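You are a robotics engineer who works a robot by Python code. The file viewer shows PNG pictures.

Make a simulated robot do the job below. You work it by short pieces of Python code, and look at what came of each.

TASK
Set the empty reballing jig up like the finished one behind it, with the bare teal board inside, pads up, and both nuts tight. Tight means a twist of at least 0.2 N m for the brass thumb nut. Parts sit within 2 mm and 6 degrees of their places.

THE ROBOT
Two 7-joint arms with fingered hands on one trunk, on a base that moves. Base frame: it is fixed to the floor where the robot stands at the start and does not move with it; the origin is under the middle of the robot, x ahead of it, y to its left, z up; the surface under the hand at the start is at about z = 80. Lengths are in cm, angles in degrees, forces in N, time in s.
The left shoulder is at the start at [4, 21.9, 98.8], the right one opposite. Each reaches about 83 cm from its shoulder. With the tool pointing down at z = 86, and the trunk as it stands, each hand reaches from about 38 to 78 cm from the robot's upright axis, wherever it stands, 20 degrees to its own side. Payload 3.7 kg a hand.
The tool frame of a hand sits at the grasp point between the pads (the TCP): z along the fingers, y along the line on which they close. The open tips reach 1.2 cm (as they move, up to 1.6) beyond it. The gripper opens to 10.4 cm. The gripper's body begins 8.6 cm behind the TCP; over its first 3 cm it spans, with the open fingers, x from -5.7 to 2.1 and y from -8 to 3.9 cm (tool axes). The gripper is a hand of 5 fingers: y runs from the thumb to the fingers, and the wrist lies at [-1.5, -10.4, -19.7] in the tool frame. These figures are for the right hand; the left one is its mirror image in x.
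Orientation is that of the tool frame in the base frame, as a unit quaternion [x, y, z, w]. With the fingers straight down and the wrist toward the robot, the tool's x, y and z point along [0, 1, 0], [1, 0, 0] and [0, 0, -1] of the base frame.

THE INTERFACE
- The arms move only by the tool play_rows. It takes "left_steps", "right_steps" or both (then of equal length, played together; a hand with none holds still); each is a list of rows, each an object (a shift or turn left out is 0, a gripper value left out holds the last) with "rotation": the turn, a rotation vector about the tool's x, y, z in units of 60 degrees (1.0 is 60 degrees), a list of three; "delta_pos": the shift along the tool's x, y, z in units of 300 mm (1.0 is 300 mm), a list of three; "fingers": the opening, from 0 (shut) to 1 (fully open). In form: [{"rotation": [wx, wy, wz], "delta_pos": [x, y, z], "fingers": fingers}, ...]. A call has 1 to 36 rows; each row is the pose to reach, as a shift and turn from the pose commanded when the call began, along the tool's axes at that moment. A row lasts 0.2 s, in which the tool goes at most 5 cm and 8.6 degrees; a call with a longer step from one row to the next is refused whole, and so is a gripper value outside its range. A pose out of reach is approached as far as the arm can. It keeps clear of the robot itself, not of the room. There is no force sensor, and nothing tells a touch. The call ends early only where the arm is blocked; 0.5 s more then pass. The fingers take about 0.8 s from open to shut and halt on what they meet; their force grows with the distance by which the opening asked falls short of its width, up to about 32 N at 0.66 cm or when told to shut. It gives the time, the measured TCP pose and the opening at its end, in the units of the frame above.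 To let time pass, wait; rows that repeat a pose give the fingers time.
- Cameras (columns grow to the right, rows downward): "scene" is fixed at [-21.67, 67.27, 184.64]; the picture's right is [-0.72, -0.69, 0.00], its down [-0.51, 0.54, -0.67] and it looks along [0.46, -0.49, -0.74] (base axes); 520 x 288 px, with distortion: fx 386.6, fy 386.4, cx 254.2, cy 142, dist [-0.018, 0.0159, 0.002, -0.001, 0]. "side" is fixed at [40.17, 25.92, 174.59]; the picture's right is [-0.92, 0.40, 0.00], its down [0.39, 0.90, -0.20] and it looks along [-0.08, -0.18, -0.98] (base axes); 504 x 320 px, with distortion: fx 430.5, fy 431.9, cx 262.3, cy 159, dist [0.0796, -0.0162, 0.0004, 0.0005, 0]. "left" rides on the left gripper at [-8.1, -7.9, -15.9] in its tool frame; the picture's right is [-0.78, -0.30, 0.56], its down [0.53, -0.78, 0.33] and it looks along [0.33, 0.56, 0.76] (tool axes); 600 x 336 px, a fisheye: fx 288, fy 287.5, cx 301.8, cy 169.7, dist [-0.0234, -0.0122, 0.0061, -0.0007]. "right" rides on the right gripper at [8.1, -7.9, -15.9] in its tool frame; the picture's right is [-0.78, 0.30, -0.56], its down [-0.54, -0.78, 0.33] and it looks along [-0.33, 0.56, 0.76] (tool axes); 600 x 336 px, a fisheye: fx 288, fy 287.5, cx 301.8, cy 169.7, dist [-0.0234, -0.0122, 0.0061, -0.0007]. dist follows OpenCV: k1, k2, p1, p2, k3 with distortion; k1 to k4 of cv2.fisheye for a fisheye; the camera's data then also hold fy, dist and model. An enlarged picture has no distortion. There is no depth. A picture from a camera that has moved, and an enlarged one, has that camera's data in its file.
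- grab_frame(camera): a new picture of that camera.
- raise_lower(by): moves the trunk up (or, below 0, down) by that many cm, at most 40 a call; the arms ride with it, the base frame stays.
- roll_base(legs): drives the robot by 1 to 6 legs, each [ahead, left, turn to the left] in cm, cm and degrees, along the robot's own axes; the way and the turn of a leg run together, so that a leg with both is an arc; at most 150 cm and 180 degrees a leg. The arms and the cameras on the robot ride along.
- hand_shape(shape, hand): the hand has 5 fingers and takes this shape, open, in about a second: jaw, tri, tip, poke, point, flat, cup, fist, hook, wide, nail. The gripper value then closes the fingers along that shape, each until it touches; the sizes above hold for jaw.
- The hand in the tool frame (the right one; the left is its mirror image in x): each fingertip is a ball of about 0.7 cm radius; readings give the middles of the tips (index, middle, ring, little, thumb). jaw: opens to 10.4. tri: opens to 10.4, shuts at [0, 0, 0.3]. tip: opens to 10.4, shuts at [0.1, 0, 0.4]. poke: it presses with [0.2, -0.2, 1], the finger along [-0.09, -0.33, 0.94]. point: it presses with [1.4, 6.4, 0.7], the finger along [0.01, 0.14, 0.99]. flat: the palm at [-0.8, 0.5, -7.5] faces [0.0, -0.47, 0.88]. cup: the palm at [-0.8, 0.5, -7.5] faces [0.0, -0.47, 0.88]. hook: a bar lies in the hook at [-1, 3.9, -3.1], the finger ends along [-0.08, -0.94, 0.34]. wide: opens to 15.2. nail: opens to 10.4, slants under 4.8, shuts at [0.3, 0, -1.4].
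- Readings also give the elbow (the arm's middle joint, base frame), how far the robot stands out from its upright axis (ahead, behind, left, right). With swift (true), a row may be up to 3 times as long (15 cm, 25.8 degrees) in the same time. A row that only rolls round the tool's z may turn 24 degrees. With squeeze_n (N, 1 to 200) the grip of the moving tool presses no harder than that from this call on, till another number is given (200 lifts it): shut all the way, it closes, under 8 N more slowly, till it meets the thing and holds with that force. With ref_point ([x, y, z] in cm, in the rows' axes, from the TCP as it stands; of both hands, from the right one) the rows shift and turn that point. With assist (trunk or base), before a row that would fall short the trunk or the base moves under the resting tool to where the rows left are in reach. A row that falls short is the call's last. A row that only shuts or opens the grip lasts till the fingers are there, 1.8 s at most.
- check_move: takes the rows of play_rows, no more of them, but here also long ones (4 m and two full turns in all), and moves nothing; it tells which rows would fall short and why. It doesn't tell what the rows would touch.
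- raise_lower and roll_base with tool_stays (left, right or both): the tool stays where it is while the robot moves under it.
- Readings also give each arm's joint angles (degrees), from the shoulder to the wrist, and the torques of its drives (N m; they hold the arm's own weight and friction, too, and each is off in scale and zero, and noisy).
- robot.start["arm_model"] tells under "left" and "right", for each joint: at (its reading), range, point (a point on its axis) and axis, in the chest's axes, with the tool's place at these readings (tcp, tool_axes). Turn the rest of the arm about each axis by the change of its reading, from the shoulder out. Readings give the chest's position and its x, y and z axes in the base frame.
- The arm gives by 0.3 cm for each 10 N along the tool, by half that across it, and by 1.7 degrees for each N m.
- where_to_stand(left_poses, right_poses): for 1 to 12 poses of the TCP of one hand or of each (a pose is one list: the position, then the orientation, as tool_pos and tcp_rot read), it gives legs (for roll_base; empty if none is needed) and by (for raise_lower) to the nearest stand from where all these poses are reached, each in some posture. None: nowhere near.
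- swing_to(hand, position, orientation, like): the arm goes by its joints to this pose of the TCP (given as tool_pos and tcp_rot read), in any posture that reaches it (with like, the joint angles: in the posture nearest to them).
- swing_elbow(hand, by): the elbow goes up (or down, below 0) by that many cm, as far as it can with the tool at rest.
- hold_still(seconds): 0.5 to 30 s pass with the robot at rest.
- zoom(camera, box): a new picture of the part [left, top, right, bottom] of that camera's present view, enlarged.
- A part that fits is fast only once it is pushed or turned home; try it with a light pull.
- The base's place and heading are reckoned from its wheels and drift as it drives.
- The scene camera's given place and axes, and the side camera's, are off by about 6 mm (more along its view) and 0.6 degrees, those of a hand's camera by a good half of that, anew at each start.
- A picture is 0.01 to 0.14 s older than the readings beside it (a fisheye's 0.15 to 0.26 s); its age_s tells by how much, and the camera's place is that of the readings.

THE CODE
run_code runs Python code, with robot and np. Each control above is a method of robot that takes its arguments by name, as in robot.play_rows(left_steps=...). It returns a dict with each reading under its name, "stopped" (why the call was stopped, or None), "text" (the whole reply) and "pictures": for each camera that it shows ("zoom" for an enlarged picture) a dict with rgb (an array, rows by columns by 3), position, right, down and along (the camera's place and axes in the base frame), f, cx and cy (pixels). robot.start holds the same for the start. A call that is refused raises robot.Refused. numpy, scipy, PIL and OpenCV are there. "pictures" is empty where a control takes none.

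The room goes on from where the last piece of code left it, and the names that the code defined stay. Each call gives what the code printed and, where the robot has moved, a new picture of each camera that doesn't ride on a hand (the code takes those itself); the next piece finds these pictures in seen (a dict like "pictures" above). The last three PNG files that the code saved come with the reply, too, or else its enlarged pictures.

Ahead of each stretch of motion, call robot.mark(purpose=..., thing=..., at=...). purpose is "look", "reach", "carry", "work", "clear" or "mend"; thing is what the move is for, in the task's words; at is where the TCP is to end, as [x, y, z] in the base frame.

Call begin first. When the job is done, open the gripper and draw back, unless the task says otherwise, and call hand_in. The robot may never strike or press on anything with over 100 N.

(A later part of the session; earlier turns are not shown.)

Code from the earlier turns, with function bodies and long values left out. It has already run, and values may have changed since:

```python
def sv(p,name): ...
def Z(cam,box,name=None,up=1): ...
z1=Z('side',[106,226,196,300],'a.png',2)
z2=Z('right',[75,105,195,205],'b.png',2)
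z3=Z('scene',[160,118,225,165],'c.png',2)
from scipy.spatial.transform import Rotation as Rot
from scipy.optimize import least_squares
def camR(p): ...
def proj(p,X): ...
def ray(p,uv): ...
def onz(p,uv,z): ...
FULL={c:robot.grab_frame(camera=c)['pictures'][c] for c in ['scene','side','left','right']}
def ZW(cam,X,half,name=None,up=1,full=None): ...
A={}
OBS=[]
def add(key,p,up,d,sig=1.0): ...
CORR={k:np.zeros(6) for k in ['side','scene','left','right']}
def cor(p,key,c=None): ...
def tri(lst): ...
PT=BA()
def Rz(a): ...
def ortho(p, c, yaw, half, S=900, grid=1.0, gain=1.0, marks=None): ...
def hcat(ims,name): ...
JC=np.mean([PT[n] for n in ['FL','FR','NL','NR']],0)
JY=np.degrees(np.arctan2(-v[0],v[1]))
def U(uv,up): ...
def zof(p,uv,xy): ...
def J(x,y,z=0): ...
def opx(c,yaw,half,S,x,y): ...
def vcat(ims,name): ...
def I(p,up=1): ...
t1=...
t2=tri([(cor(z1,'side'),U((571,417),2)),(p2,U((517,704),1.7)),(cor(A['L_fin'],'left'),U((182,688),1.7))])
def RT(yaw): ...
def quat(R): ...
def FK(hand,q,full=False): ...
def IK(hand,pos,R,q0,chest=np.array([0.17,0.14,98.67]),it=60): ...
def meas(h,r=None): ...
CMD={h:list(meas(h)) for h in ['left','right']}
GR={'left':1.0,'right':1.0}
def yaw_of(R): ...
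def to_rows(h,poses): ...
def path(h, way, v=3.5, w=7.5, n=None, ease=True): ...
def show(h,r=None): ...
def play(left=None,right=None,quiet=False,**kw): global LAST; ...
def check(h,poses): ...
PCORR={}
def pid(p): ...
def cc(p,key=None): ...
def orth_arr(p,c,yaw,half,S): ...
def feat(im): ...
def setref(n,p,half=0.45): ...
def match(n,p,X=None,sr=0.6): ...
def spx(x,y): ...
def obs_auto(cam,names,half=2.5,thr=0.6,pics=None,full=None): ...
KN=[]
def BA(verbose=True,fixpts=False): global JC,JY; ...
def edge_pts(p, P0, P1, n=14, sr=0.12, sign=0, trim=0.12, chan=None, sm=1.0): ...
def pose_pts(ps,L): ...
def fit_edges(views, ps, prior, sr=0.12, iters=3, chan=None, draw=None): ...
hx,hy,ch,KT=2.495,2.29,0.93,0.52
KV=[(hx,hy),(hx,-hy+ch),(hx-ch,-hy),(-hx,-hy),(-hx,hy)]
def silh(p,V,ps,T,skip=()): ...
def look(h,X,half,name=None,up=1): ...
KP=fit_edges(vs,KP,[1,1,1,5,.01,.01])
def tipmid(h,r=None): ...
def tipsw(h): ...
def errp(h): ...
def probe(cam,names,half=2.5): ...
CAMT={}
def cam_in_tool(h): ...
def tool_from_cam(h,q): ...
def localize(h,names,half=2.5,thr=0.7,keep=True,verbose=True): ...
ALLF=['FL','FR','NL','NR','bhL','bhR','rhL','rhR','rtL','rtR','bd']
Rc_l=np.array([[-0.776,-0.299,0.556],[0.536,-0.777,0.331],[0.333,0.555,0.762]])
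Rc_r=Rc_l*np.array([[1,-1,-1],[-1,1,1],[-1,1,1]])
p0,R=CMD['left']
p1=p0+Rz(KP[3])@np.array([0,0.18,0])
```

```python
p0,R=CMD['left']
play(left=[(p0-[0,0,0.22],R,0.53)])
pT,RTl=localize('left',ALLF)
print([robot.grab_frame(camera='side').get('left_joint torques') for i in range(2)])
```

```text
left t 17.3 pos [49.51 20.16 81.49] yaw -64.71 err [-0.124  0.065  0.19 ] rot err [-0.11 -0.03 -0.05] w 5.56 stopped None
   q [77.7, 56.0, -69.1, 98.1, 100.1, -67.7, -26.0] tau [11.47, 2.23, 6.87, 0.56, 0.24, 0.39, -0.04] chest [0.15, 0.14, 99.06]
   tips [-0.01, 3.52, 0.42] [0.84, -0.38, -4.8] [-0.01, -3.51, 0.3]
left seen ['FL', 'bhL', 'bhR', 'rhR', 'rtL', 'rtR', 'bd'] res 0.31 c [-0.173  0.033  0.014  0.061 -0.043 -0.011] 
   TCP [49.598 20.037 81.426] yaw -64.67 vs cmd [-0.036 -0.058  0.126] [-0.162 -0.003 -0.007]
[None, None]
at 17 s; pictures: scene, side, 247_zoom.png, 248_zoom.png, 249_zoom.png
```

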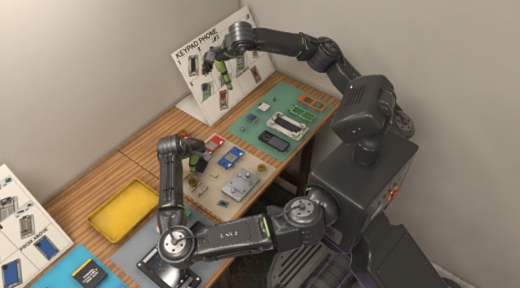

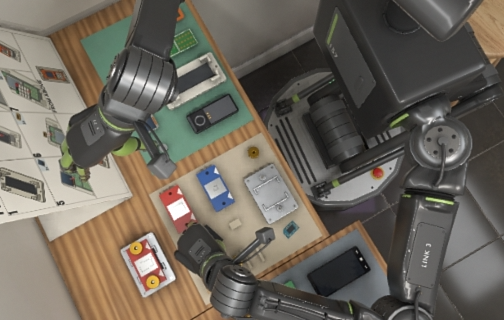

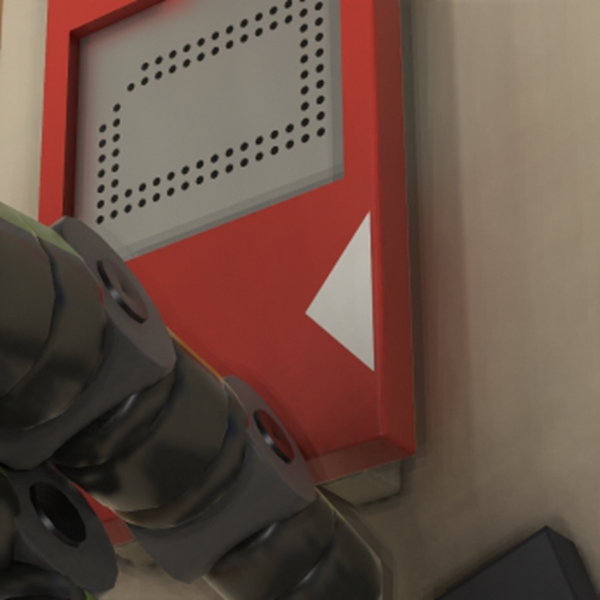

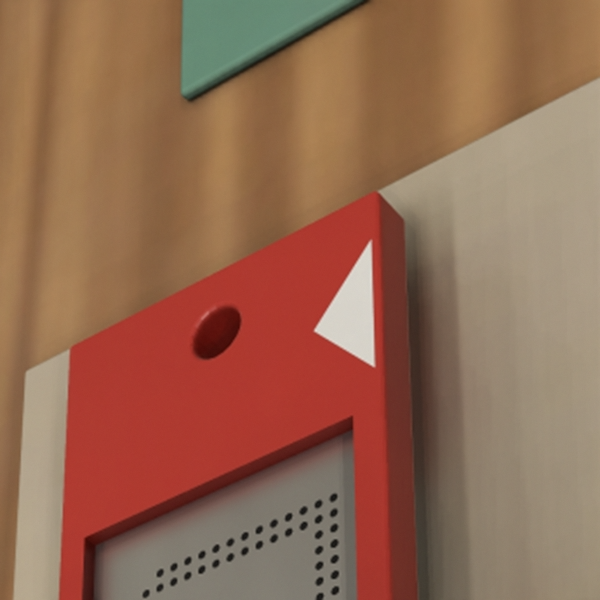

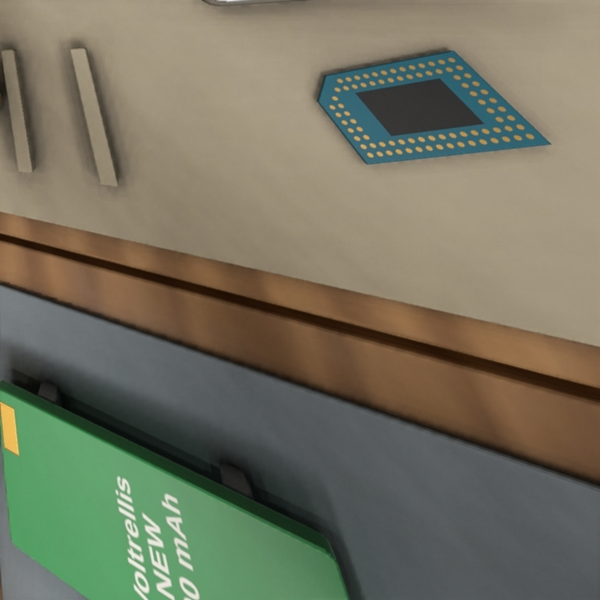

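```python
p0,R=CMD['left']
robot.mark(purpose='reach',thing='black carrier (nest) of the jig',at=p0.tolist())
play(left=[(p0,R,0.0)],squeeze_n=9)
pT,RTl=localize('left',ALLF)
A['L_k8']=look('left',KP[:3],4.5,'a.png',1.7)
q=cc(A['L_k8']); k8=fit_edges([(q,silh(q,KV,KP,KT,skip=(1,)))],KP,[1,1,.3,5,2,2],sr=0.3,draw='b.png')
```

```text
left t 18.0 pos [49.49 20.19 81.52] yaw -64.71 err [-0.144  0.095  0.22 ] rot err [ 0.    0.   -0.05] w 4.69 stopped None
   q [77.7, 56.0, -69.1, 98.0, 100.2, -67.8, -26.1] tau [11.96, 1.52, 6.22, 0.32, 0.06, 0.37, -0.05] chest [0.14, 0.14, 99.06]
   tips [0.0, 3.0, 0.43] [0.84, -0.38, -4.8] [0.06, -3.02, 0.33]
left seen ['FL', 'bhL', 'bhR', 'rhR', 'rtL', 'rtR', 'bd'] res 0.26 c [-0.117  0.091 -0.019  0.029  0.008 -0.01 ] 
   TCP [49.529 20.114 81.438] yaw -64.66 vs cmd [-0.106  0.019  0.138] [-0.184  0.012 -0.004]
fit [ 49.351  20.144  80.991 115.785   0.003  -0.166] n 52 med res mm 0.01
at 18 s; pictures: scene, side, a.png, b.png
```

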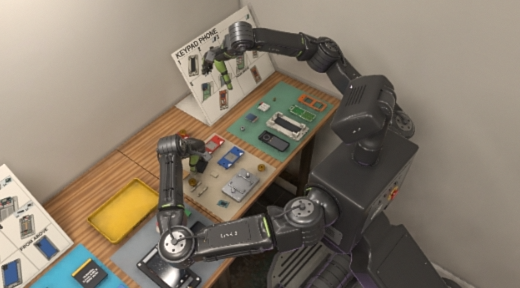

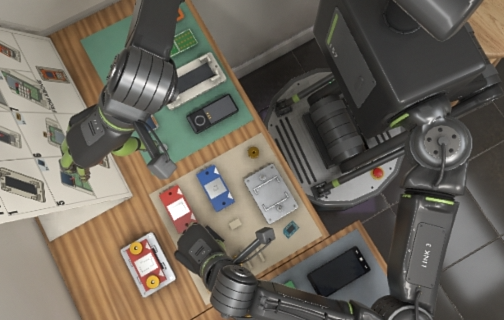

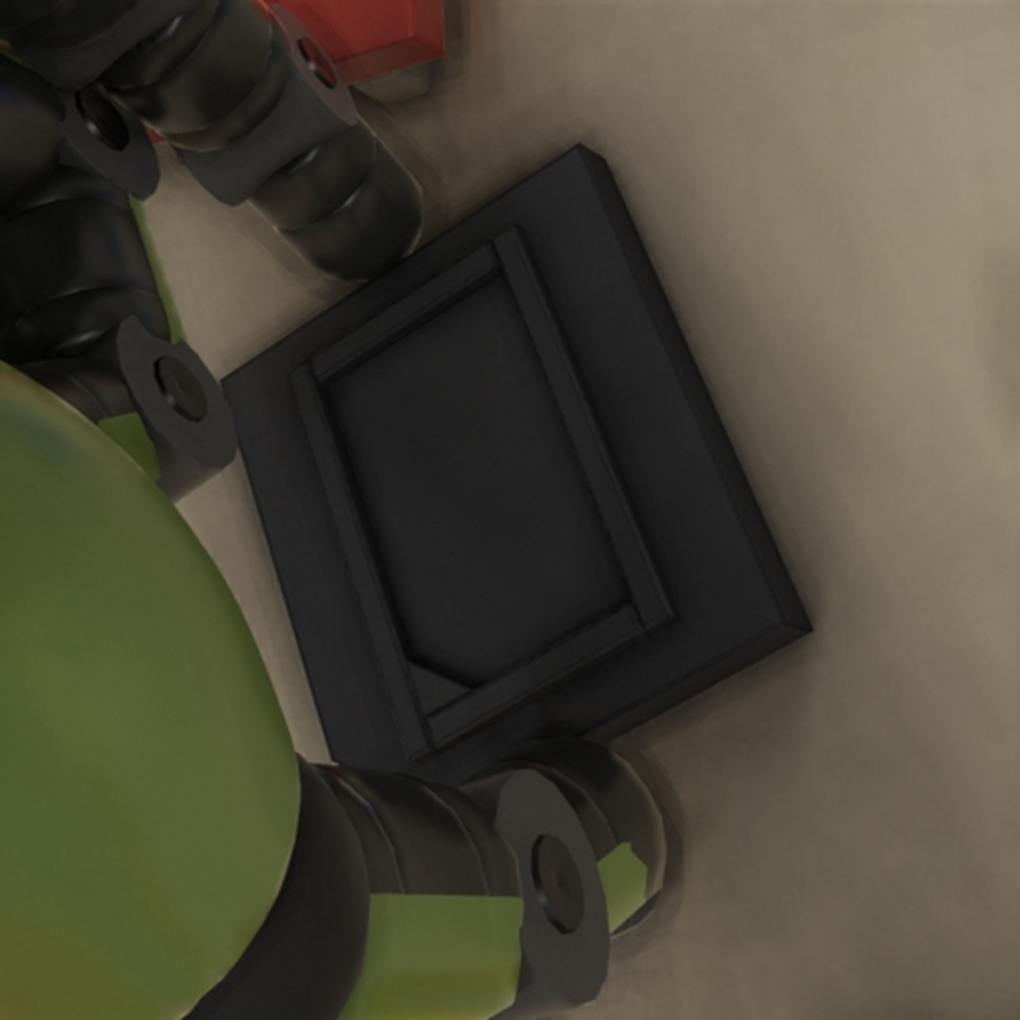

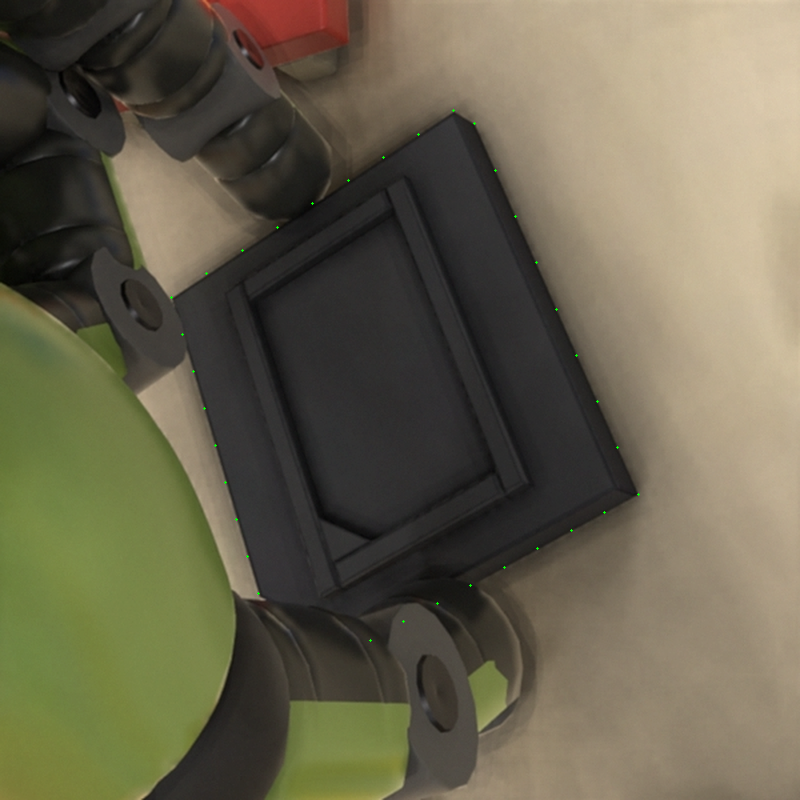

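```python
def psR(ps): return Rz(ps[3])@Rot.from_rotvec(np.radians([ps[4],ps[5],0])).as_matrix()
def Rps(p,R):
    y=np.degrees(np.arctan2(R[1,0],R[0,0])); rv=np.degrees(Rot.from_matrix(Rz(y).T@R).as_rotvec()); return np.r_[p,y+rv[2],rv[0],rv[1]]
def in_tool(ps,pT,RT_): return RT_.T@(ps[:3]-pT),RT_.T@psR(ps)
def tool_for(held,pos,yaw):
    R=Rz(yaw)@held[1].T; return np.array(pos)-R@held[0],R
HELD=in_tool(k8,pT,RTl); print(HELD)
ZB=JC[2]-0.03   # top face of the base
ph,Rh=tool_for(HELD,[JC[0],JC[1],ZB+KT+0.9],JY); Rh=RT(yaw_of(Rh)); print(ph,yaw_of(Rh))
p0,R=CMD['left']
robot.mark(purpose='carry',thing='black carrier (nest) into the jig base',at=ph.tolist())
lift=[(p0+[0,0,z],R,0.0) for z in (0.5,1.3,2.2)]
sv0=CMD['left']; CMD['left']=[lift[-1][0],R]
pl=path('left',[([47.5,19.8,86],RT(-80),0),([39,17.5,87],RT(-140),0),(ph+[0.3,0,2.2],RT(-171),0),(ph,Rh,0)],v=2.5,w=7.5)
CMD['left']=sv0
print(len(pl)); play(left=lift+pl)
F=robot.grab_frame(camera='left')['pictures']['left']; I(F,2).save('a.png')
pT,RTl=localize('left',ALLF+['fNL','fNR'] if False else ALLF)
A['L_k9']=look('left',JC+[0,0,1],6,'b.png',1.7)
```

```text
(array([-0.147, -0.105,  0.448]), array([[-0.008, -1.   , -0.001],
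       [-1.   ,  0.008,  0.006],
       [-0.006,  0.002, -1.   ]]))
[33.102 16.108 83.653] -174.01689304725042
17
left t 22.5 pos [32.93 16.02 83.53] yaw -174.25 err [-0.172 -0.088 -0.123] rot err [-0.25  0.07 -0.23] w 0.0 stopped None
   q [91.4, 40.8, -83.1, 105.6, 129.6, -107.1, -101.1] tau [12.94, 0.6, 6.83, -0.11, 0.8, -0.25, 0.06] chest [0.14, 0.13, 98.7]
   tips [-0.18, 0.27, 0.41] [0.89, -0.2, -5.92] [0.18, -0.63, 0.33]
left seen ['FL', 'NL', 'bd'] res 0.57 c [-0.04  -0.031 -0.06   0.016  0.053  0.198] 
   TCP [32.857 16.171 83.573] yaw -173.83 vs cmd [-0.246  0.064 -0.079] [-0.151  0.095  0.184]
at 23 s; pictures: scene, side, a.png, b.png
```

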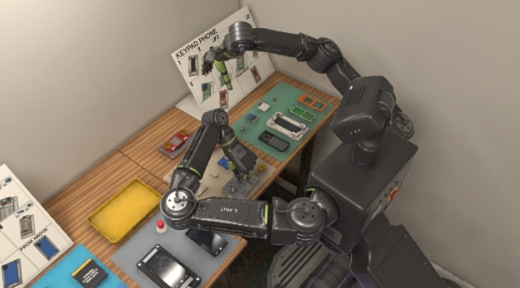

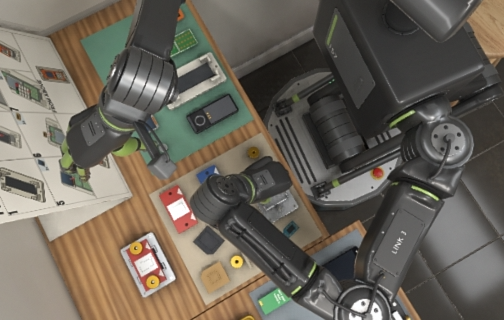

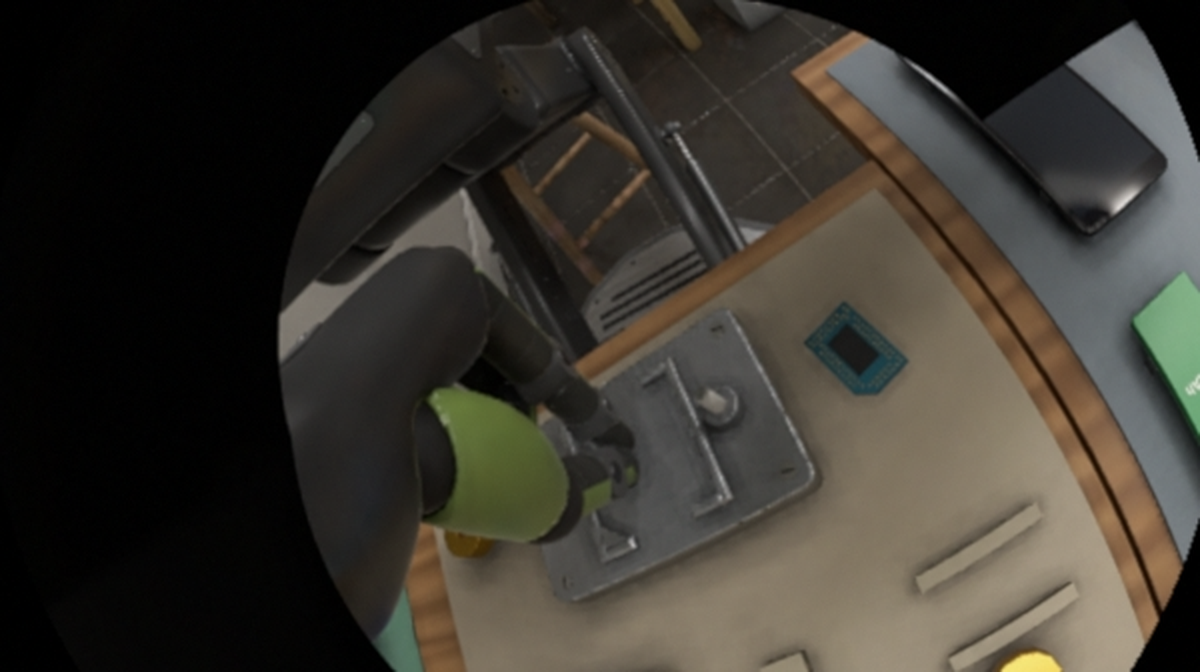

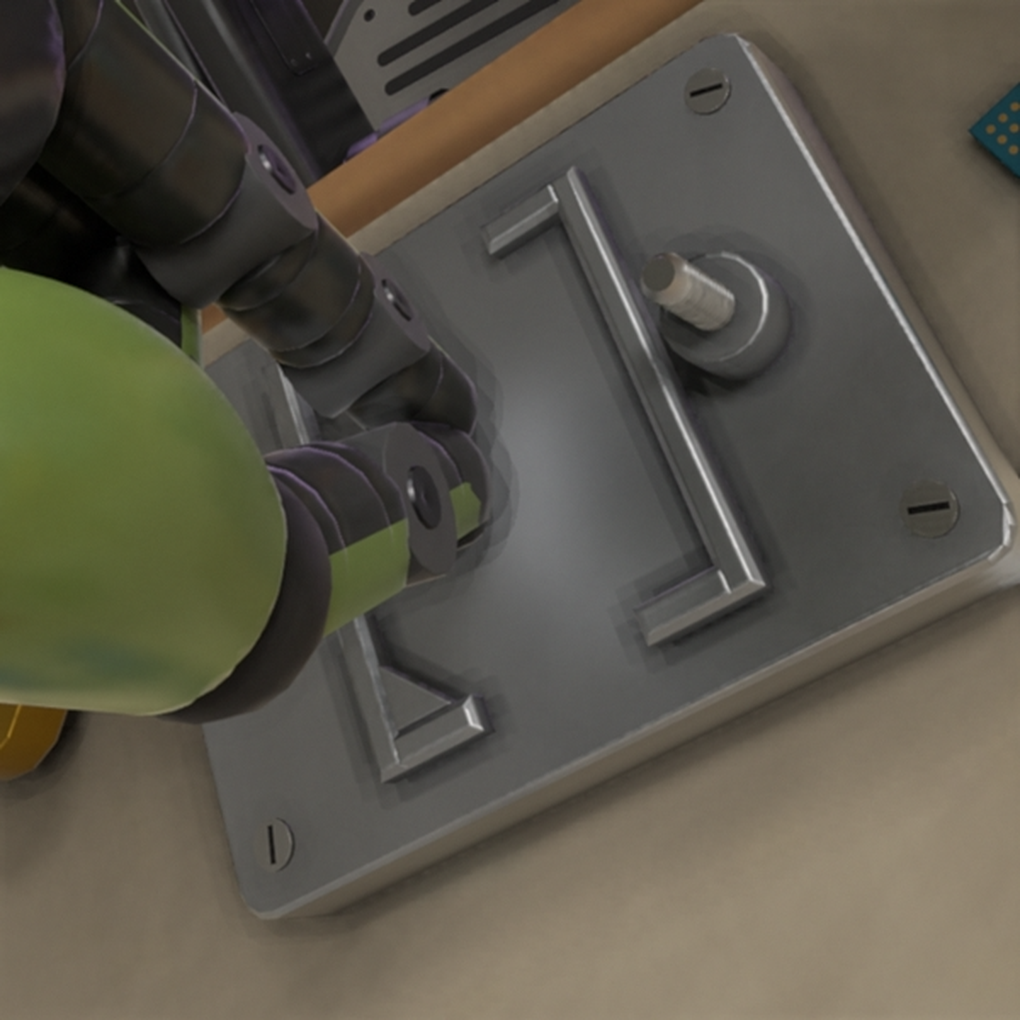

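```python
A['S_k2']=ZW('side',KP[:3],4.5); A['R_k3']=ZW('right',KP[:3],4.5)
ims=[I(A['S_k2'],1.5),I(A['R_k3'])]; hcat(ims,'a.png')
A['C_t']=ZW('scene',pT+[0,0,1],3,'b.png',2.4)
A['L_t']=ZW('left',pT,2,'c.png',1.5)
```

```text
at 23 s; pictures: a.png, b.png, c.png
```

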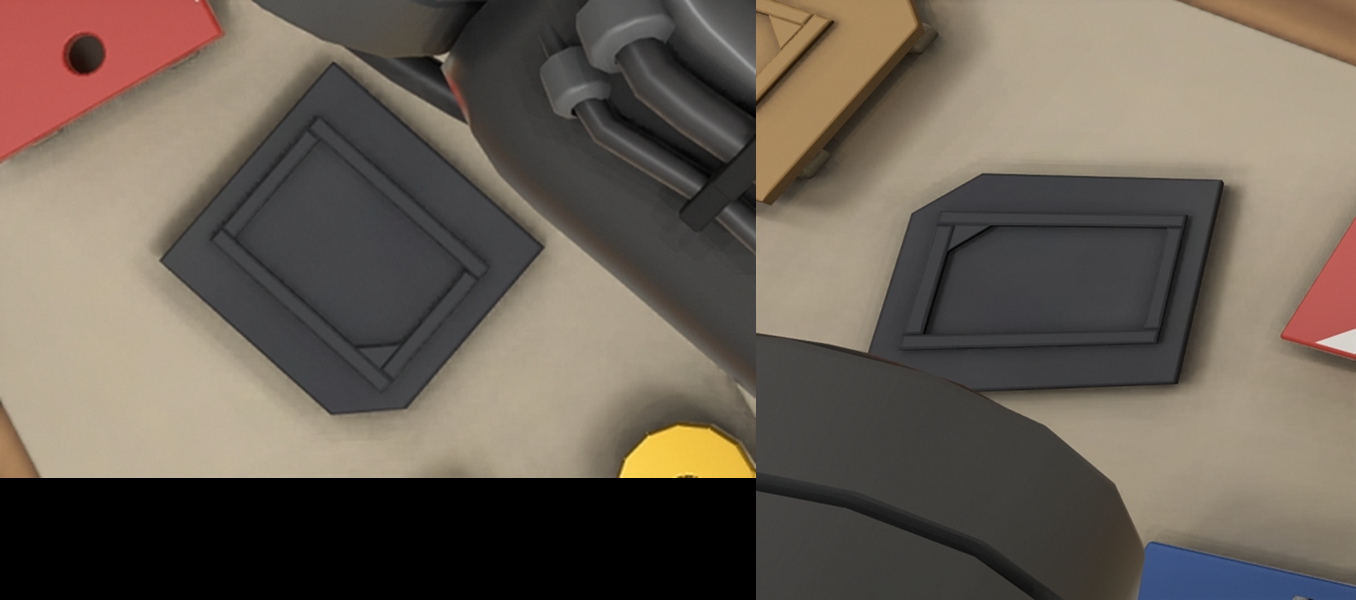

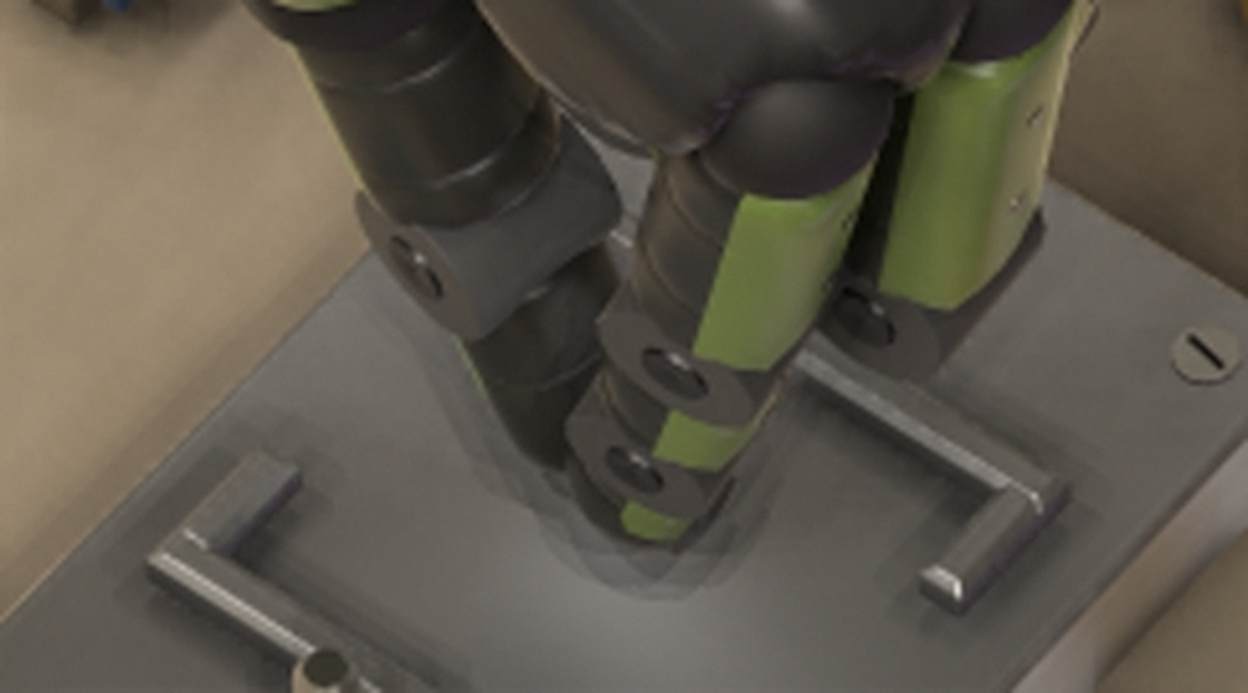

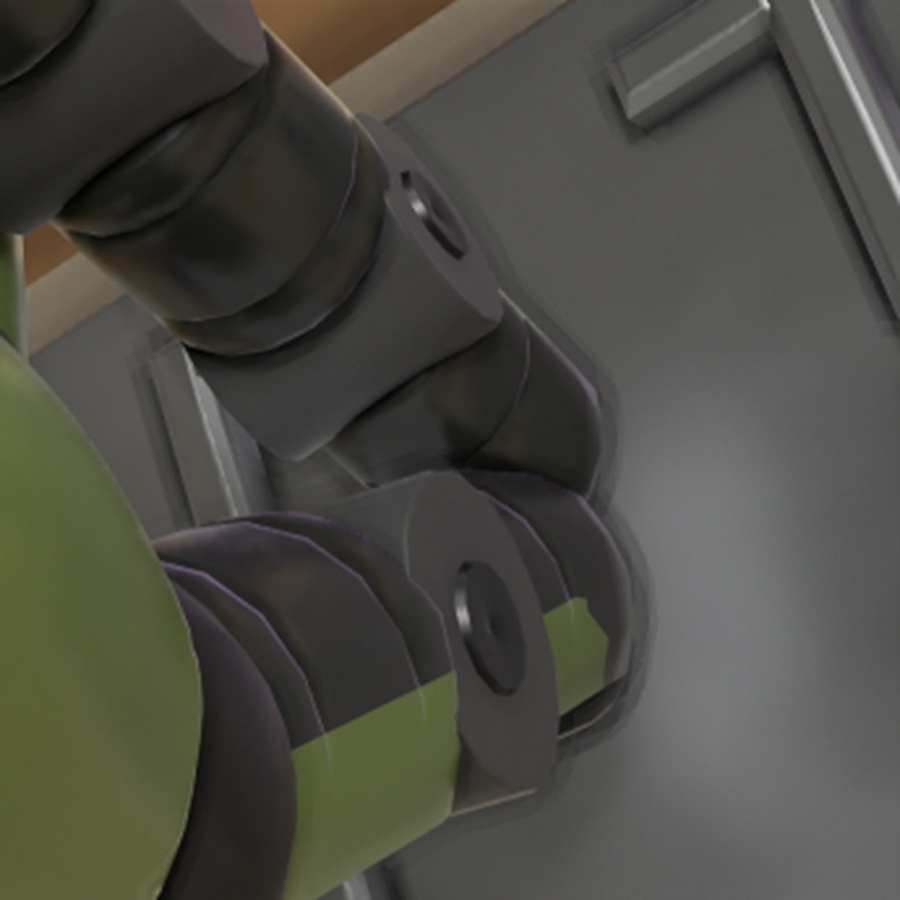

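```python
q=cc(A['S_k2']); KP2=fit_edges([(q,silh(q,KV,k8,KT)),(cc(A['R_k3']),silh(cc(A['R_k3']),KV,k8,KT,skip=(1,2)))],k8,[1,1,.02,5,.01,.01],sr=0.3)
for n in ['FL','FR','NL','NR']: setref(n,A['S_base'],0.24)
cur=pid(robot.grab_frame(camera='left')['pictures']['left'])
OBS[:]=[o for o in OBS if pid(o[1])!=cur]
pT,RTl=localize('left',ALLF)
import inspect
def BA(verbose=True,ps=0.085,rs=0.08):
    from scipy.sparse import lil_matrix
    names=sorted({o[2] for o in OBS}); names=[n for n in names if len({pid(o[1]) for o in OBS if o[2]==n})>1]
    keys=list(CORR); poses=sorted({pid(o[1]) for o in OBS if o[0] in('left','right')})
    ob=[o for o in OBS if o[2] in names]
    X0=np.array([PT[n] if n in PT else tri([(cc(o[1],o[0]),o[3]) for o in ob if o[2]==n]) for n in names])
    ki=np.array([keys.index(o[0]) for o in ob]); pi=np.array([poses.index(pid(o[1])) if o[0] in('left','right') else len(poses) for o in ob]); ni=np.array([names.index(o[2]) for o in ob])
    R0=np.array([camR(o[1]) for o in ob]); P0=np.array([o[1]['position'] for o in ob]); K=np.array([[o[1]['f'],o[1]['cx'],o[1]['cy']] for o in ob]); UV=np.array([o[3] for o in ob]); SG=np.array([o[4] for o in ob])
    nk,npz=len(keys),len(poses)
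    S=np.array([[.4,.4,.7,.4,.4,.4] if k in('side','scene') else [.22]*6 for k in keys])
    def res(v,det=False):
        C=v[:6*nk].reshape(-1,6); Q=np.vstack([v[6*nk:6*(nk+npz)].reshape(-1,6),np.zeros(6)]); X=v[6*(nk+npz):].reshape(-1,3)
        c=C[ki]+Q[pi]
        x=np.einsum('nij,nj->ni',R0,X[ni]-P0)-c[:,:3]; x=Rot.from_rotvec(np.radians(c[:,3:])).apply(x)
        e=K[:,:1]*x[:,:2]/x[:,2:]+K[:,1:]-UV
        en=(e/SG[:,None]*2).ravel(); en=np.sign(en)*np.sqrt(8*(np.sqrt(1+en**2/4)-1)+1e-12)
        r=[en,(C/S).ravel(),(Q[:-1]/np.array([ps]*3+[rs]*3)).ravel()]
        for k,p,Xw,uv,s in KN: r.append((proj(cor(p,k,C[keys.index(k)]),Xw)[0]-uv)/s/2)
        zs=np.array([X[names.index(n)][2] for n in ['FR','NR','NL','FL','fFR','fNR','fNL','fFL','bhL','bhR','rhL','rhR','rtL','rtR']])
        r+=[(zs[:4]-zs[:4].mean())/.01,(zs[4:8]-zs[4:8].mean())/.01,(zs[8:]-zs[8:].mean())/.015,[(zs[:4].mean()-zs[4:8].mean())/.1]]
        r=np.concatenate(r)
        return (r,C,Q,X,e) if det else r
    v0=np.r_[np.concatenate([CORR[k] for k in keys]),np.concatenate([PCORR.get(p,np.zeros(6)) for p in poses]),X0.ravel()]
    s=least_squares(res,v0,x_scale='jac',max_nfev=60)
    r,C,Q,X,e=res(s.x,True)
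    for i,k in enumerate(keys): CORR[k]=C[i].copy()
    for i,p in enumerate(poses): PCORR[p]=Q[i].copy()
    for i,n in enumerate(names): PT[n]=X[i].copy()
    print('rms',np.sqrt(np.mean((e/SG[:,None])**2)))
    for k in keys: print(k,CORR[k])
    if verbose:
        for p in poses: print(np.round(p[:3],1),PCORR[p])
        for n in names: print(n,PT[n],'max res %.1f'%np.abs(e/SG[:,None])[ni==names.index(n)].max())
    global JC,JY
    JC=np.mean([PT[n] for n in ['FL','FR','NL','NR']],0)
    v=PT['FL']+PT['NL']-PT['FR']-PT['NR']; v2=PT['FL']+PT['FR']-PT['NL']-PT['NR']
    JY=(np.degrees(np.arctan2(-v[0],v[1]))*2.5+np.degrees(np.arctan2(v2[1],v2[0])))/3.5; print('JC',JC,JY,np.linalg.norm(v)/2,np.linalg.norm(v2)/2)
BA()
q=cc(A['L_k9'])
print('stud top',zof(q,U((659,272),1.7),J(0,3.8)),'collar',zof(q,U((712,308),1.7),J(0,3.8)))
print('poster corner',onz(cc(FULL['side'],'side') if False else cc(z1),proj(cc(z1),[0,0,0])[0],80) if False else '')
zp=Z('side',[60,150,160,230],'a.png',1.5); zp['cam']='side'
```

```text
fit [ 49.32   20.241  81.038 115.868   0.003  -0.166] n 112 med res mm 0.12
left seen ['FL', 'FR', 'NL', 'bd'] res 0.68 c [-0.042 -0.039 -0.073  0.028  0.043  0.127] 
   TCP [32.86  16.177 83.586] yaw -173.88 vs cmd [-0.243  0.069 -0.067] [-0.181  0.054  0.133]
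rms 0.2882624298679603
side [ 0.375 -0.129  0.356  0.031 -0.174  0.175]
scene [ 0.259 -0.043  0.173  0.047  0.08  -0.298]
left [ 0.033 -0.169 -0.442 -0.196  0.073  0.153]
right [ 0.024  0.017  0.386  0.044 -0.217 -0.026]
[ 35.   31.4 129.3] [-0.033 -0.003 -0.017 -0.018 -0.026 -0.081]
[ 38.7  23.7 105. ] [ 0.084 -0.001  0.025 -0.038  0.011 -0.036]
[38.7 23.3 97.4] [ 0.057  0.041 -0.022  0.028  0.008  0.081]
[38.7 23.7 97.3] [-0.046  0.114 -0.011  0.024  0.024 -0.025]
[38.7 23.7 97.2] [-0.108  0.054  0.022  0.06  -0.039 -0.027]
[38.9 23.8 97. ] [ 0.061 -0.09   0.063 -0.075  0.033  0.078]
[38.9 23.8 97.4] [-0.03  -0.059 -0.152 -0.013 -0.008 -0.043]
[39.  24.  98.6] [ 0.022 -0.068  0.1   -0.033 -0.033 -0.029]
[39.9 25.1 99.4] [ 0.001 -0.023 -0.06   0.037  0.038  0.102]
[ 47.7  12.1 121.2] [ 0.004  0.003  0.058  0.006 -0.029 -0.003]
FL [35.606 21.366 81.686] max res 0.5
FR [36.67  11.806 81.684] max res 0.5
NL [29.653 20.693 81.683] max res 0.6
NR [30.738 11.153 81.681] max res 1.8
bd [32.387 24.924 80.357] max res 0.9
bhL [43.306 14.193 81.513] max res 0.7
bhR [44.144  6.628 81.514] max res 0.3
fFL [65.014 24.586 81.533] max res 0.4
fFR [66.04  15.043 81.533] max res 0.6
fNL [59.031 23.923 81.528] max res 1.0
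fNR [60.076 14.397 81.532] max res 0.4
fnL [62.075 23.239 84.459] max res 0.2
fnR [62.88  15.728 84.445] max res 0.3
kFR [52.603 18.642 80.787] max res 0.5
nA [33.03   6.395 81.655] max res 0.6
nB [45.463 26.448 81.712] max res 0.1
rFL [54.444 16.234 81.373] max res 0.7
rNL [49.855 15.734 81.603] max res 1.1
rhL [52.268 15.129 81.515] max res 0.7
rhR [53.097  7.602 81.512] max res 0.4
rtL [50.957 14.294 81.522] max res 0.6
rtR [51.634  8.13  81.536] max res 0.4
JC [33.167 16.255 81.683] 6.404516569347001 9.61016048616868 5.978903241569788
stud top (np.float64(83.90948053119158), np.float64(0.04681241819744423)) collar (np.float64(82.39643256978363), np.float64(0.009172157835113891))
poster corner
at 23 s; pictures: a.png
```

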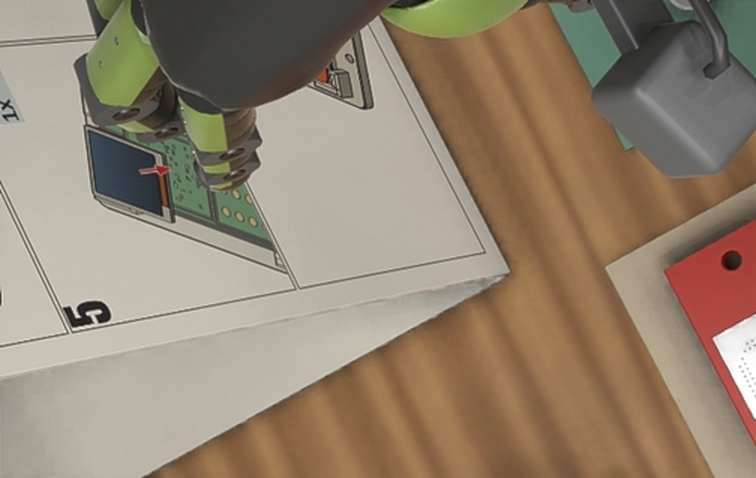

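```python
print('poster corner',onz(cc(zp),U((510,272),1.5),80.1))
SC=(PT['rhL']+PT['rhR'])/2; v=PT['rhL']-PT['rhR']; SY=np.degrees(np.arctan2(-v[0],v[1])); print(SC,SY)
robot.mark(purpose='reach',thing='red stencil',at=[SC[0],SC[1],85.5])
LAST=robot.hand_shape(shape='tri',hand='right'); print(LAST['right_fingertips'])
N=16
pl=path('left',[(CMD['left'][0]+[0.3,0.3,3.2],RT(-168),0.1),([39,24,89],RT(-115),0.3),([45,31,88],RT(-64.3),0.5)],n=N,w=8)
N=len(pl)
pr=path('right',[([54,6,103],RT(2),0.9),([SC[0],SC[1]-0.5,94],RT(SY),0.7),([SC[0],SC[1],85.5],RT(SY),0.6)],n=N-5)
pr=[(CMD['right'][0],CMD['right'][1],1.0)]*(N-len(pr))+pr
print(N); check('left',pl); check('right',pr)
play(left=pl,right=pr,squeeze_n=200)
F=robot.grab_frame(camera='right')['pictures']['right']; I(F,2).save('a.png')
```

```text
poster corner [60.817  4.513 80.1  ]
[52.683 11.366 81.514] 6.284886822573047
[[0.9, 5.79, 0.3], [-0.95, 5.92, 0.37], [-2.44, -0.78, -5.22], [-3.64, -0.97, -5.79], [0.02, -5.8, 0.21]]
16
every row is in reach
left fingertips at the last pose, as now bent (base frame): [[44.8, 30.7, 87.5], [45.6, 31.6, 93.8], [47.0, 32.5, 94.5], [48.0, 33.1, 94.9], [44.7, 31.6, 87.6]]
right hand would fall short: row 14, 15, 16 (row 14: the arm would meet the other arm; short by 0.7 cm and 0.0 degrees; the last pose is in reach with the trunk moved by -5.0 cm; with assist the robot looks for a place from which the rows are in reach)
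right fingertips at the last pose, as now bent (base frame): [[58.2, 12.8, 85.2], [58.5, 11.0, 85.1], [52.1, 8.7, 90.7], [52.1, 7.5, 91.2], [46.7, 10.6, 85.3]]
left t 27.7 pos [44.94 31.06 87.97] yaw -64.35 err [-0.06  0.06 -0.03] rot err [ 0.14 -0.09 -0.05] w 5.12 stopped None
   q [99.2, 72.6, -84.5, 98.1, 117.2, -74.1, -38.7] tau [10.2, -2.05, 7.38, -0.47, 0.46, 0.64, -0.02] chest [0.11, 0.29, 98.73]
   tips [0.04, 3.24, 0.39] [0.75, -0.33, -4.68] [0.02, -3.28, 0.21]
right t 27.7 pos [52.49 11.27 85.44] yaw 6.49 err [-0.193 -0.096 -0.06 ] rot err [ 0.02 -0.32  0.2 ] w 6.3 stopped None
   q [98.1, 0.3, -87.9, 80.5, -118.5, 83.2, -104.7] tau [15.15, 0.95, 7.53, -1.67, -0.92, -0.32, -0.04] chest [0.11, 0.29, 98.73]
   tips [0.87, 3.8, 0.44] [-0.91, 3.87, 0.41] [0.02, -3.9, 0.27]
at 28 s; pictures: scene, side, a.png
```

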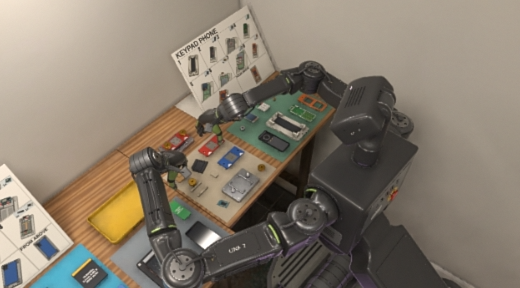

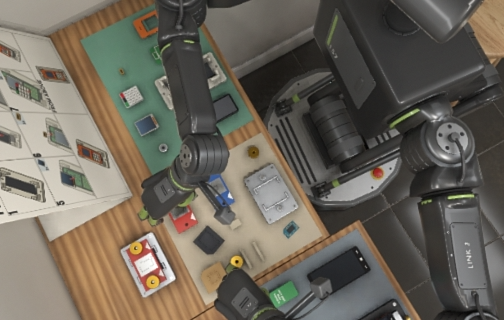

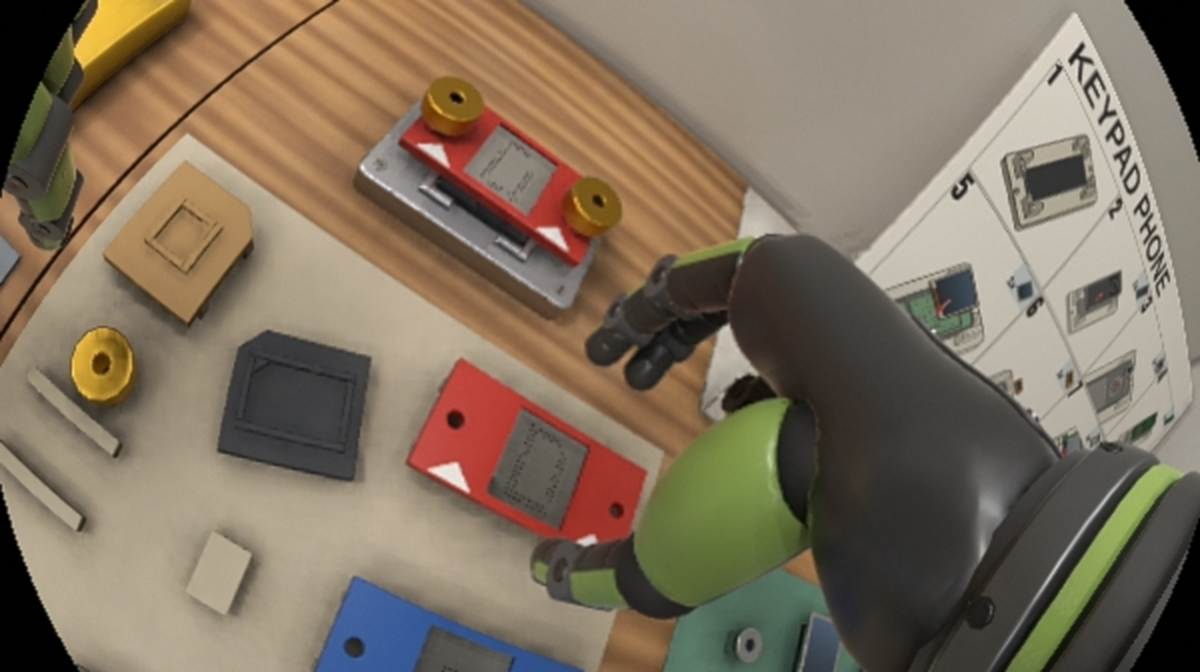

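```python
A['S_fin']=ZW('side',(PT['fNL']+PT['fFR'])/2,7)
for n in ['fNL','fNR','fFL','fFR']: setref(n,A['S_fin'],0.24)
PT['ftR']=t1+[0.1,-0.2,-0.06]; PT['ftL']=t2+[0.1,-0.2,-0.1]
for n,uv in (('ftR',(453,183)),('ftL',(571,417))):
    PT[n]=onz(cc(z1),U(uv,2),82.92); setref(n,A['S_fin'],0.45); OBS.append(('side',A['S_fin'],n,proj(cc(A['S_fin']),PT[n])[0],1.0))
for k in ['L_fin']: obs_auto('left',['ftR','ftL'],pics=[A[k]])
obs_auto('right',['ftR','ftL'],pics=[z2]); obs_auto('scene',['ftR'],pics=[z3])
setref('nB',A['S_nB'],0.55)
ALLF=['FL','FR','NL','NR','bhL','bhR','rhL','rhR','rtL','rtR','bd','ftL','ftR','fNL','fNR']
pT,RTr=localize('right',ALLF)
localize('left',ALLF)
BA()
A['R_s1']=look('right',SC+[0,0,1.5],6,'a.png',1.7)
```

```text
left ftR 0.92 [-0.017  0.004  0.   ]
left ftL 0.91 [-0.014  0.001  0.   ]
right ftR 0.95 [-0.014  0.01   0.   ]
right ftL 0.94 [-0.027  0.009  0.   ]
scene ftR 0.83 [0.015 0.002 0.   ]
right seen ['bhL', 'rhL', 'rhR', 'rtL', 'ftL', 'ftR', 'fNL', 'fNR'] res 0.64 c [-0.089 -0.11   0.304 -0.102  0.048 -0.153] 
   TCP [52.966 11.484 85.23 ] yaw 6.19 vs cmd [ 0.284  0.118 -0.27 ] [ 0.017 -0.554 -0.097]
left seen ['FL', 'FR', 'NL', 'NR', 'bhL', 'bhR', 'rhL', 'rhR', 'rtL', 'rtR', 'bd', 'ftR', 'fNR'] res 1.76 c [ 0.031 -0.003  0.068 -0.025  0.    -0.018] 
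   TCP [45.01  30.97  87.907] yaw -64.32 vs cmd [ 0.01  -0.03  -0.093] [ 0.102 -0.381 -0.016]
rms 0.5064683435259341
side [ 0.249 -0.045  0.368 -0.03  -0.253  0.233]
scene [ 0.216 -0.053  0.239  0.038  0.064 -0.231]
left [ 0.021 -0.203 -0.484 -0.151  0.084  0.171]
right [ 0.058 -0.069  0.562  0.07  -0.007 -0.061]
[ 34.2  34.6 103.8] [ 0.039  0.005  0.067 -0.054 -0.005  0.011]
[ 35.   31.4 129.3] [-0.024 -0.007  0.011  0.003 -0.048 -0.096]
[ 38.7  23.7 105. ] [ 0.079 -0.007  0.013 -0.026  0.009 -0.041]
[38.7 23.3 97.4] [ 0.051  0.041 -0.038  0.036  0.009  0.081]
[38.7 23.7 97.3] [-0.05   0.115 -0.028  0.029  0.03  -0.028]
[38.7 23.7 97.2] [-0.112  0.054  0.005  0.065 -0.034 -0.03 ]
[38.9 23.8 97. ] [ 0.057 -0.09   0.046 -0.069  0.038  0.075]
[38.9 23.8 97.4] [-0.034 -0.058 -0.168 -0.008 -0.003 -0.045]
[39.  24.  98.6] [ 0.017 -0.068  0.084 -0.028 -0.03  -0.031]
[39.9 25.1 99.4] [-0.027 -0.03  -0.05   0.028  0.045  0.125]
[ 43.9  18.6 101.3] [-0.051 -0.073  0.118 -0.022  0.031 -0.058]
[ 47.7  12.1 121.2] [ 0.059  0.062 -0.034  0.031 -0.032  0.05 ]
FL [35.584 21.36  81.741] max res 0.6
FR [36.657 11.802 81.742] max res 0.5
NL [29.628 20.682 81.737] max res 0.8
NR [30.726 11.144 81.734] max res 1.7
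bd [32.372 24.917 80.443] max res 1.2
bhL [43.293 14.194 81.569] max res 0.6
bhR [44.134  6.637 81.575] max res 0.3
fFL [64.963 24.592 81.573] max res 0.4
fFR [65.989 15.062 81.573] max res 0.6
fNL [58.994 23.933 81.57 ] max res 1.0
fNR [60.033 14.415 81.569] max res 0.4
fnL [62.043 23.244 84.48 ] max res 0.3
fnR [62.846 15.74  84.475] max res 0.4
ftL [60.74  22.355 82.959] max res 0.4
ftR [61.383 16.185 82.973] max res 6.3
kFR [52.573 18.647 80.832] max res 0.5
nA [33.027  6.39  81.705] max res 0.7
nB [45.435 26.44  81.755] max res 0.1
rFL [54.415 16.242 81.416] max res 0.7
rNL [49.829 15.741 81.655] max res 1.1
rhL [52.249 15.136 81.574] max res 0.5
rhR [53.078  7.621 81.58 ] max res 0.5
rtL [50.939 14.304 81.586] max res 0.8
rtR [51.616  8.148 81.602] max res 0.5
JC [33.149 16.247 81.738] 6.464753852992378 9.609463504849872 5.9807607312285525
at 28 s; pictures: a.png
```

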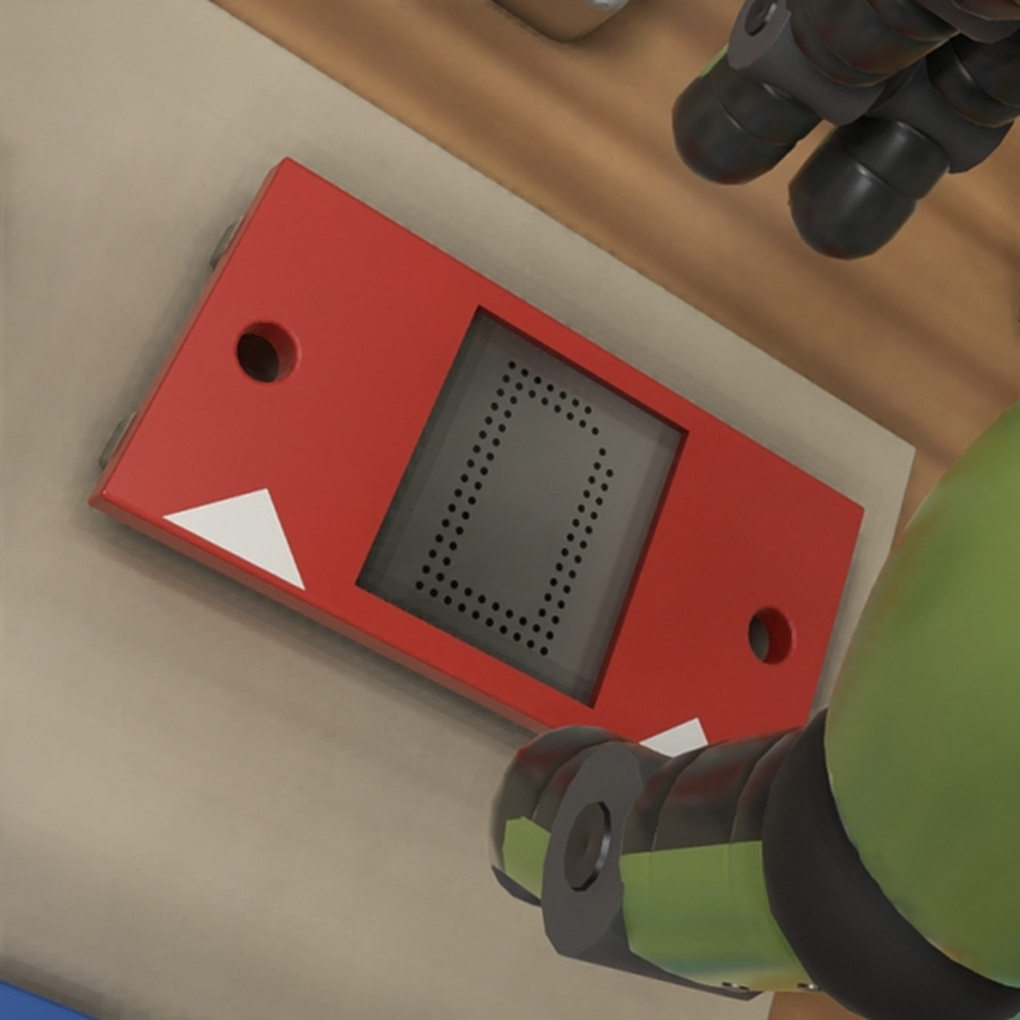

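```python
def dropbad(thr=3):
    keep=[]
    for o in OBS:
        if o[2] in PT:
            e=np.abs(proj(cc(o[1],o[0]),PT[o[2]])[0]-o[3]).max()/o[4]
            if e>thr: print('drop',o[0],o[2],e); continue
        keep.append(o)
    OBS[:]=keep
dropbad()
KN.clear()
def kn(h,p,tip,uv,s=10):
    pp,RR=tool_from_cam(h,p); X=pp+RR@np.array(tip); KN.append((h,p,X,np.array(uv,float),s)); print(h,uv,proj(cor(p,h),X))
kn('left',A['tipI'],[0.01,3.78,-0.33],(305,330)); kn('left',A['tipT'],[-0.06,-3.93,-0.38],(273,277))
kn('right',A['R_s1'],[0.87,3.8,0.44],U((735,122),1.7),5); kn('right',A['R_s1'],[-0.91,3.87,0.41],U((850,197),1.7),5)
BA(verbose=False)
pT,RTr=localize('right',ALLF,keep=False)
SC=(PT['rhL']+PT['rhR'])/2; v=PT['rhL']-PT['rhR']; SY=np.degrees(np.arctan2(-v[0],v[1])); print(SC,SY,PT['bd'])
```

```text
drop left ftR 6.3406566006932845
left (305, 330) [[300.959 321.196]]
left (273, 277) [[282.189 286.549]]
right [432.147  71.559] [[425.592  70.139]]
right [499.794 115.676] [[493.696 112.359]]
rms 0.28435924365326753
side [ 0.321 -0.04   0.405 -0.024 -0.205  0.246]
scene [ 0.209 -0.092  0.274  0.062  0.068 -0.209]
left [ 0.036 -0.187 -0.452 -0.149  0.083  0.19 ]
right [ 0.013 -0.06   0.573  0.029 -0.023 -0.053]
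JC [33.16  16.253 81.714] 6.476999458462159 9.60424091233811 5.97701024440036
right seen ['bhL', 'rhL', 'rhR', 'rtL', 'ftL', 'ftR', 'fNL', 'fNR'] res 0.23 c [-0.04  -0.067  0.128 -0.024  0.021 -0.046] 
   TCP [52.833 11.442 85.379] yaw 6.22 vs cmd [ 0.15   0.077 -0.121] [-0.096 -0.484 -0.068]
[52.669 11.388 81.544] 6.324537728053506 [32.382 24.917 80.419]
at 28 s; pictures: 338_zoom.png, 339_zoom.png, 340_zoom.png
```

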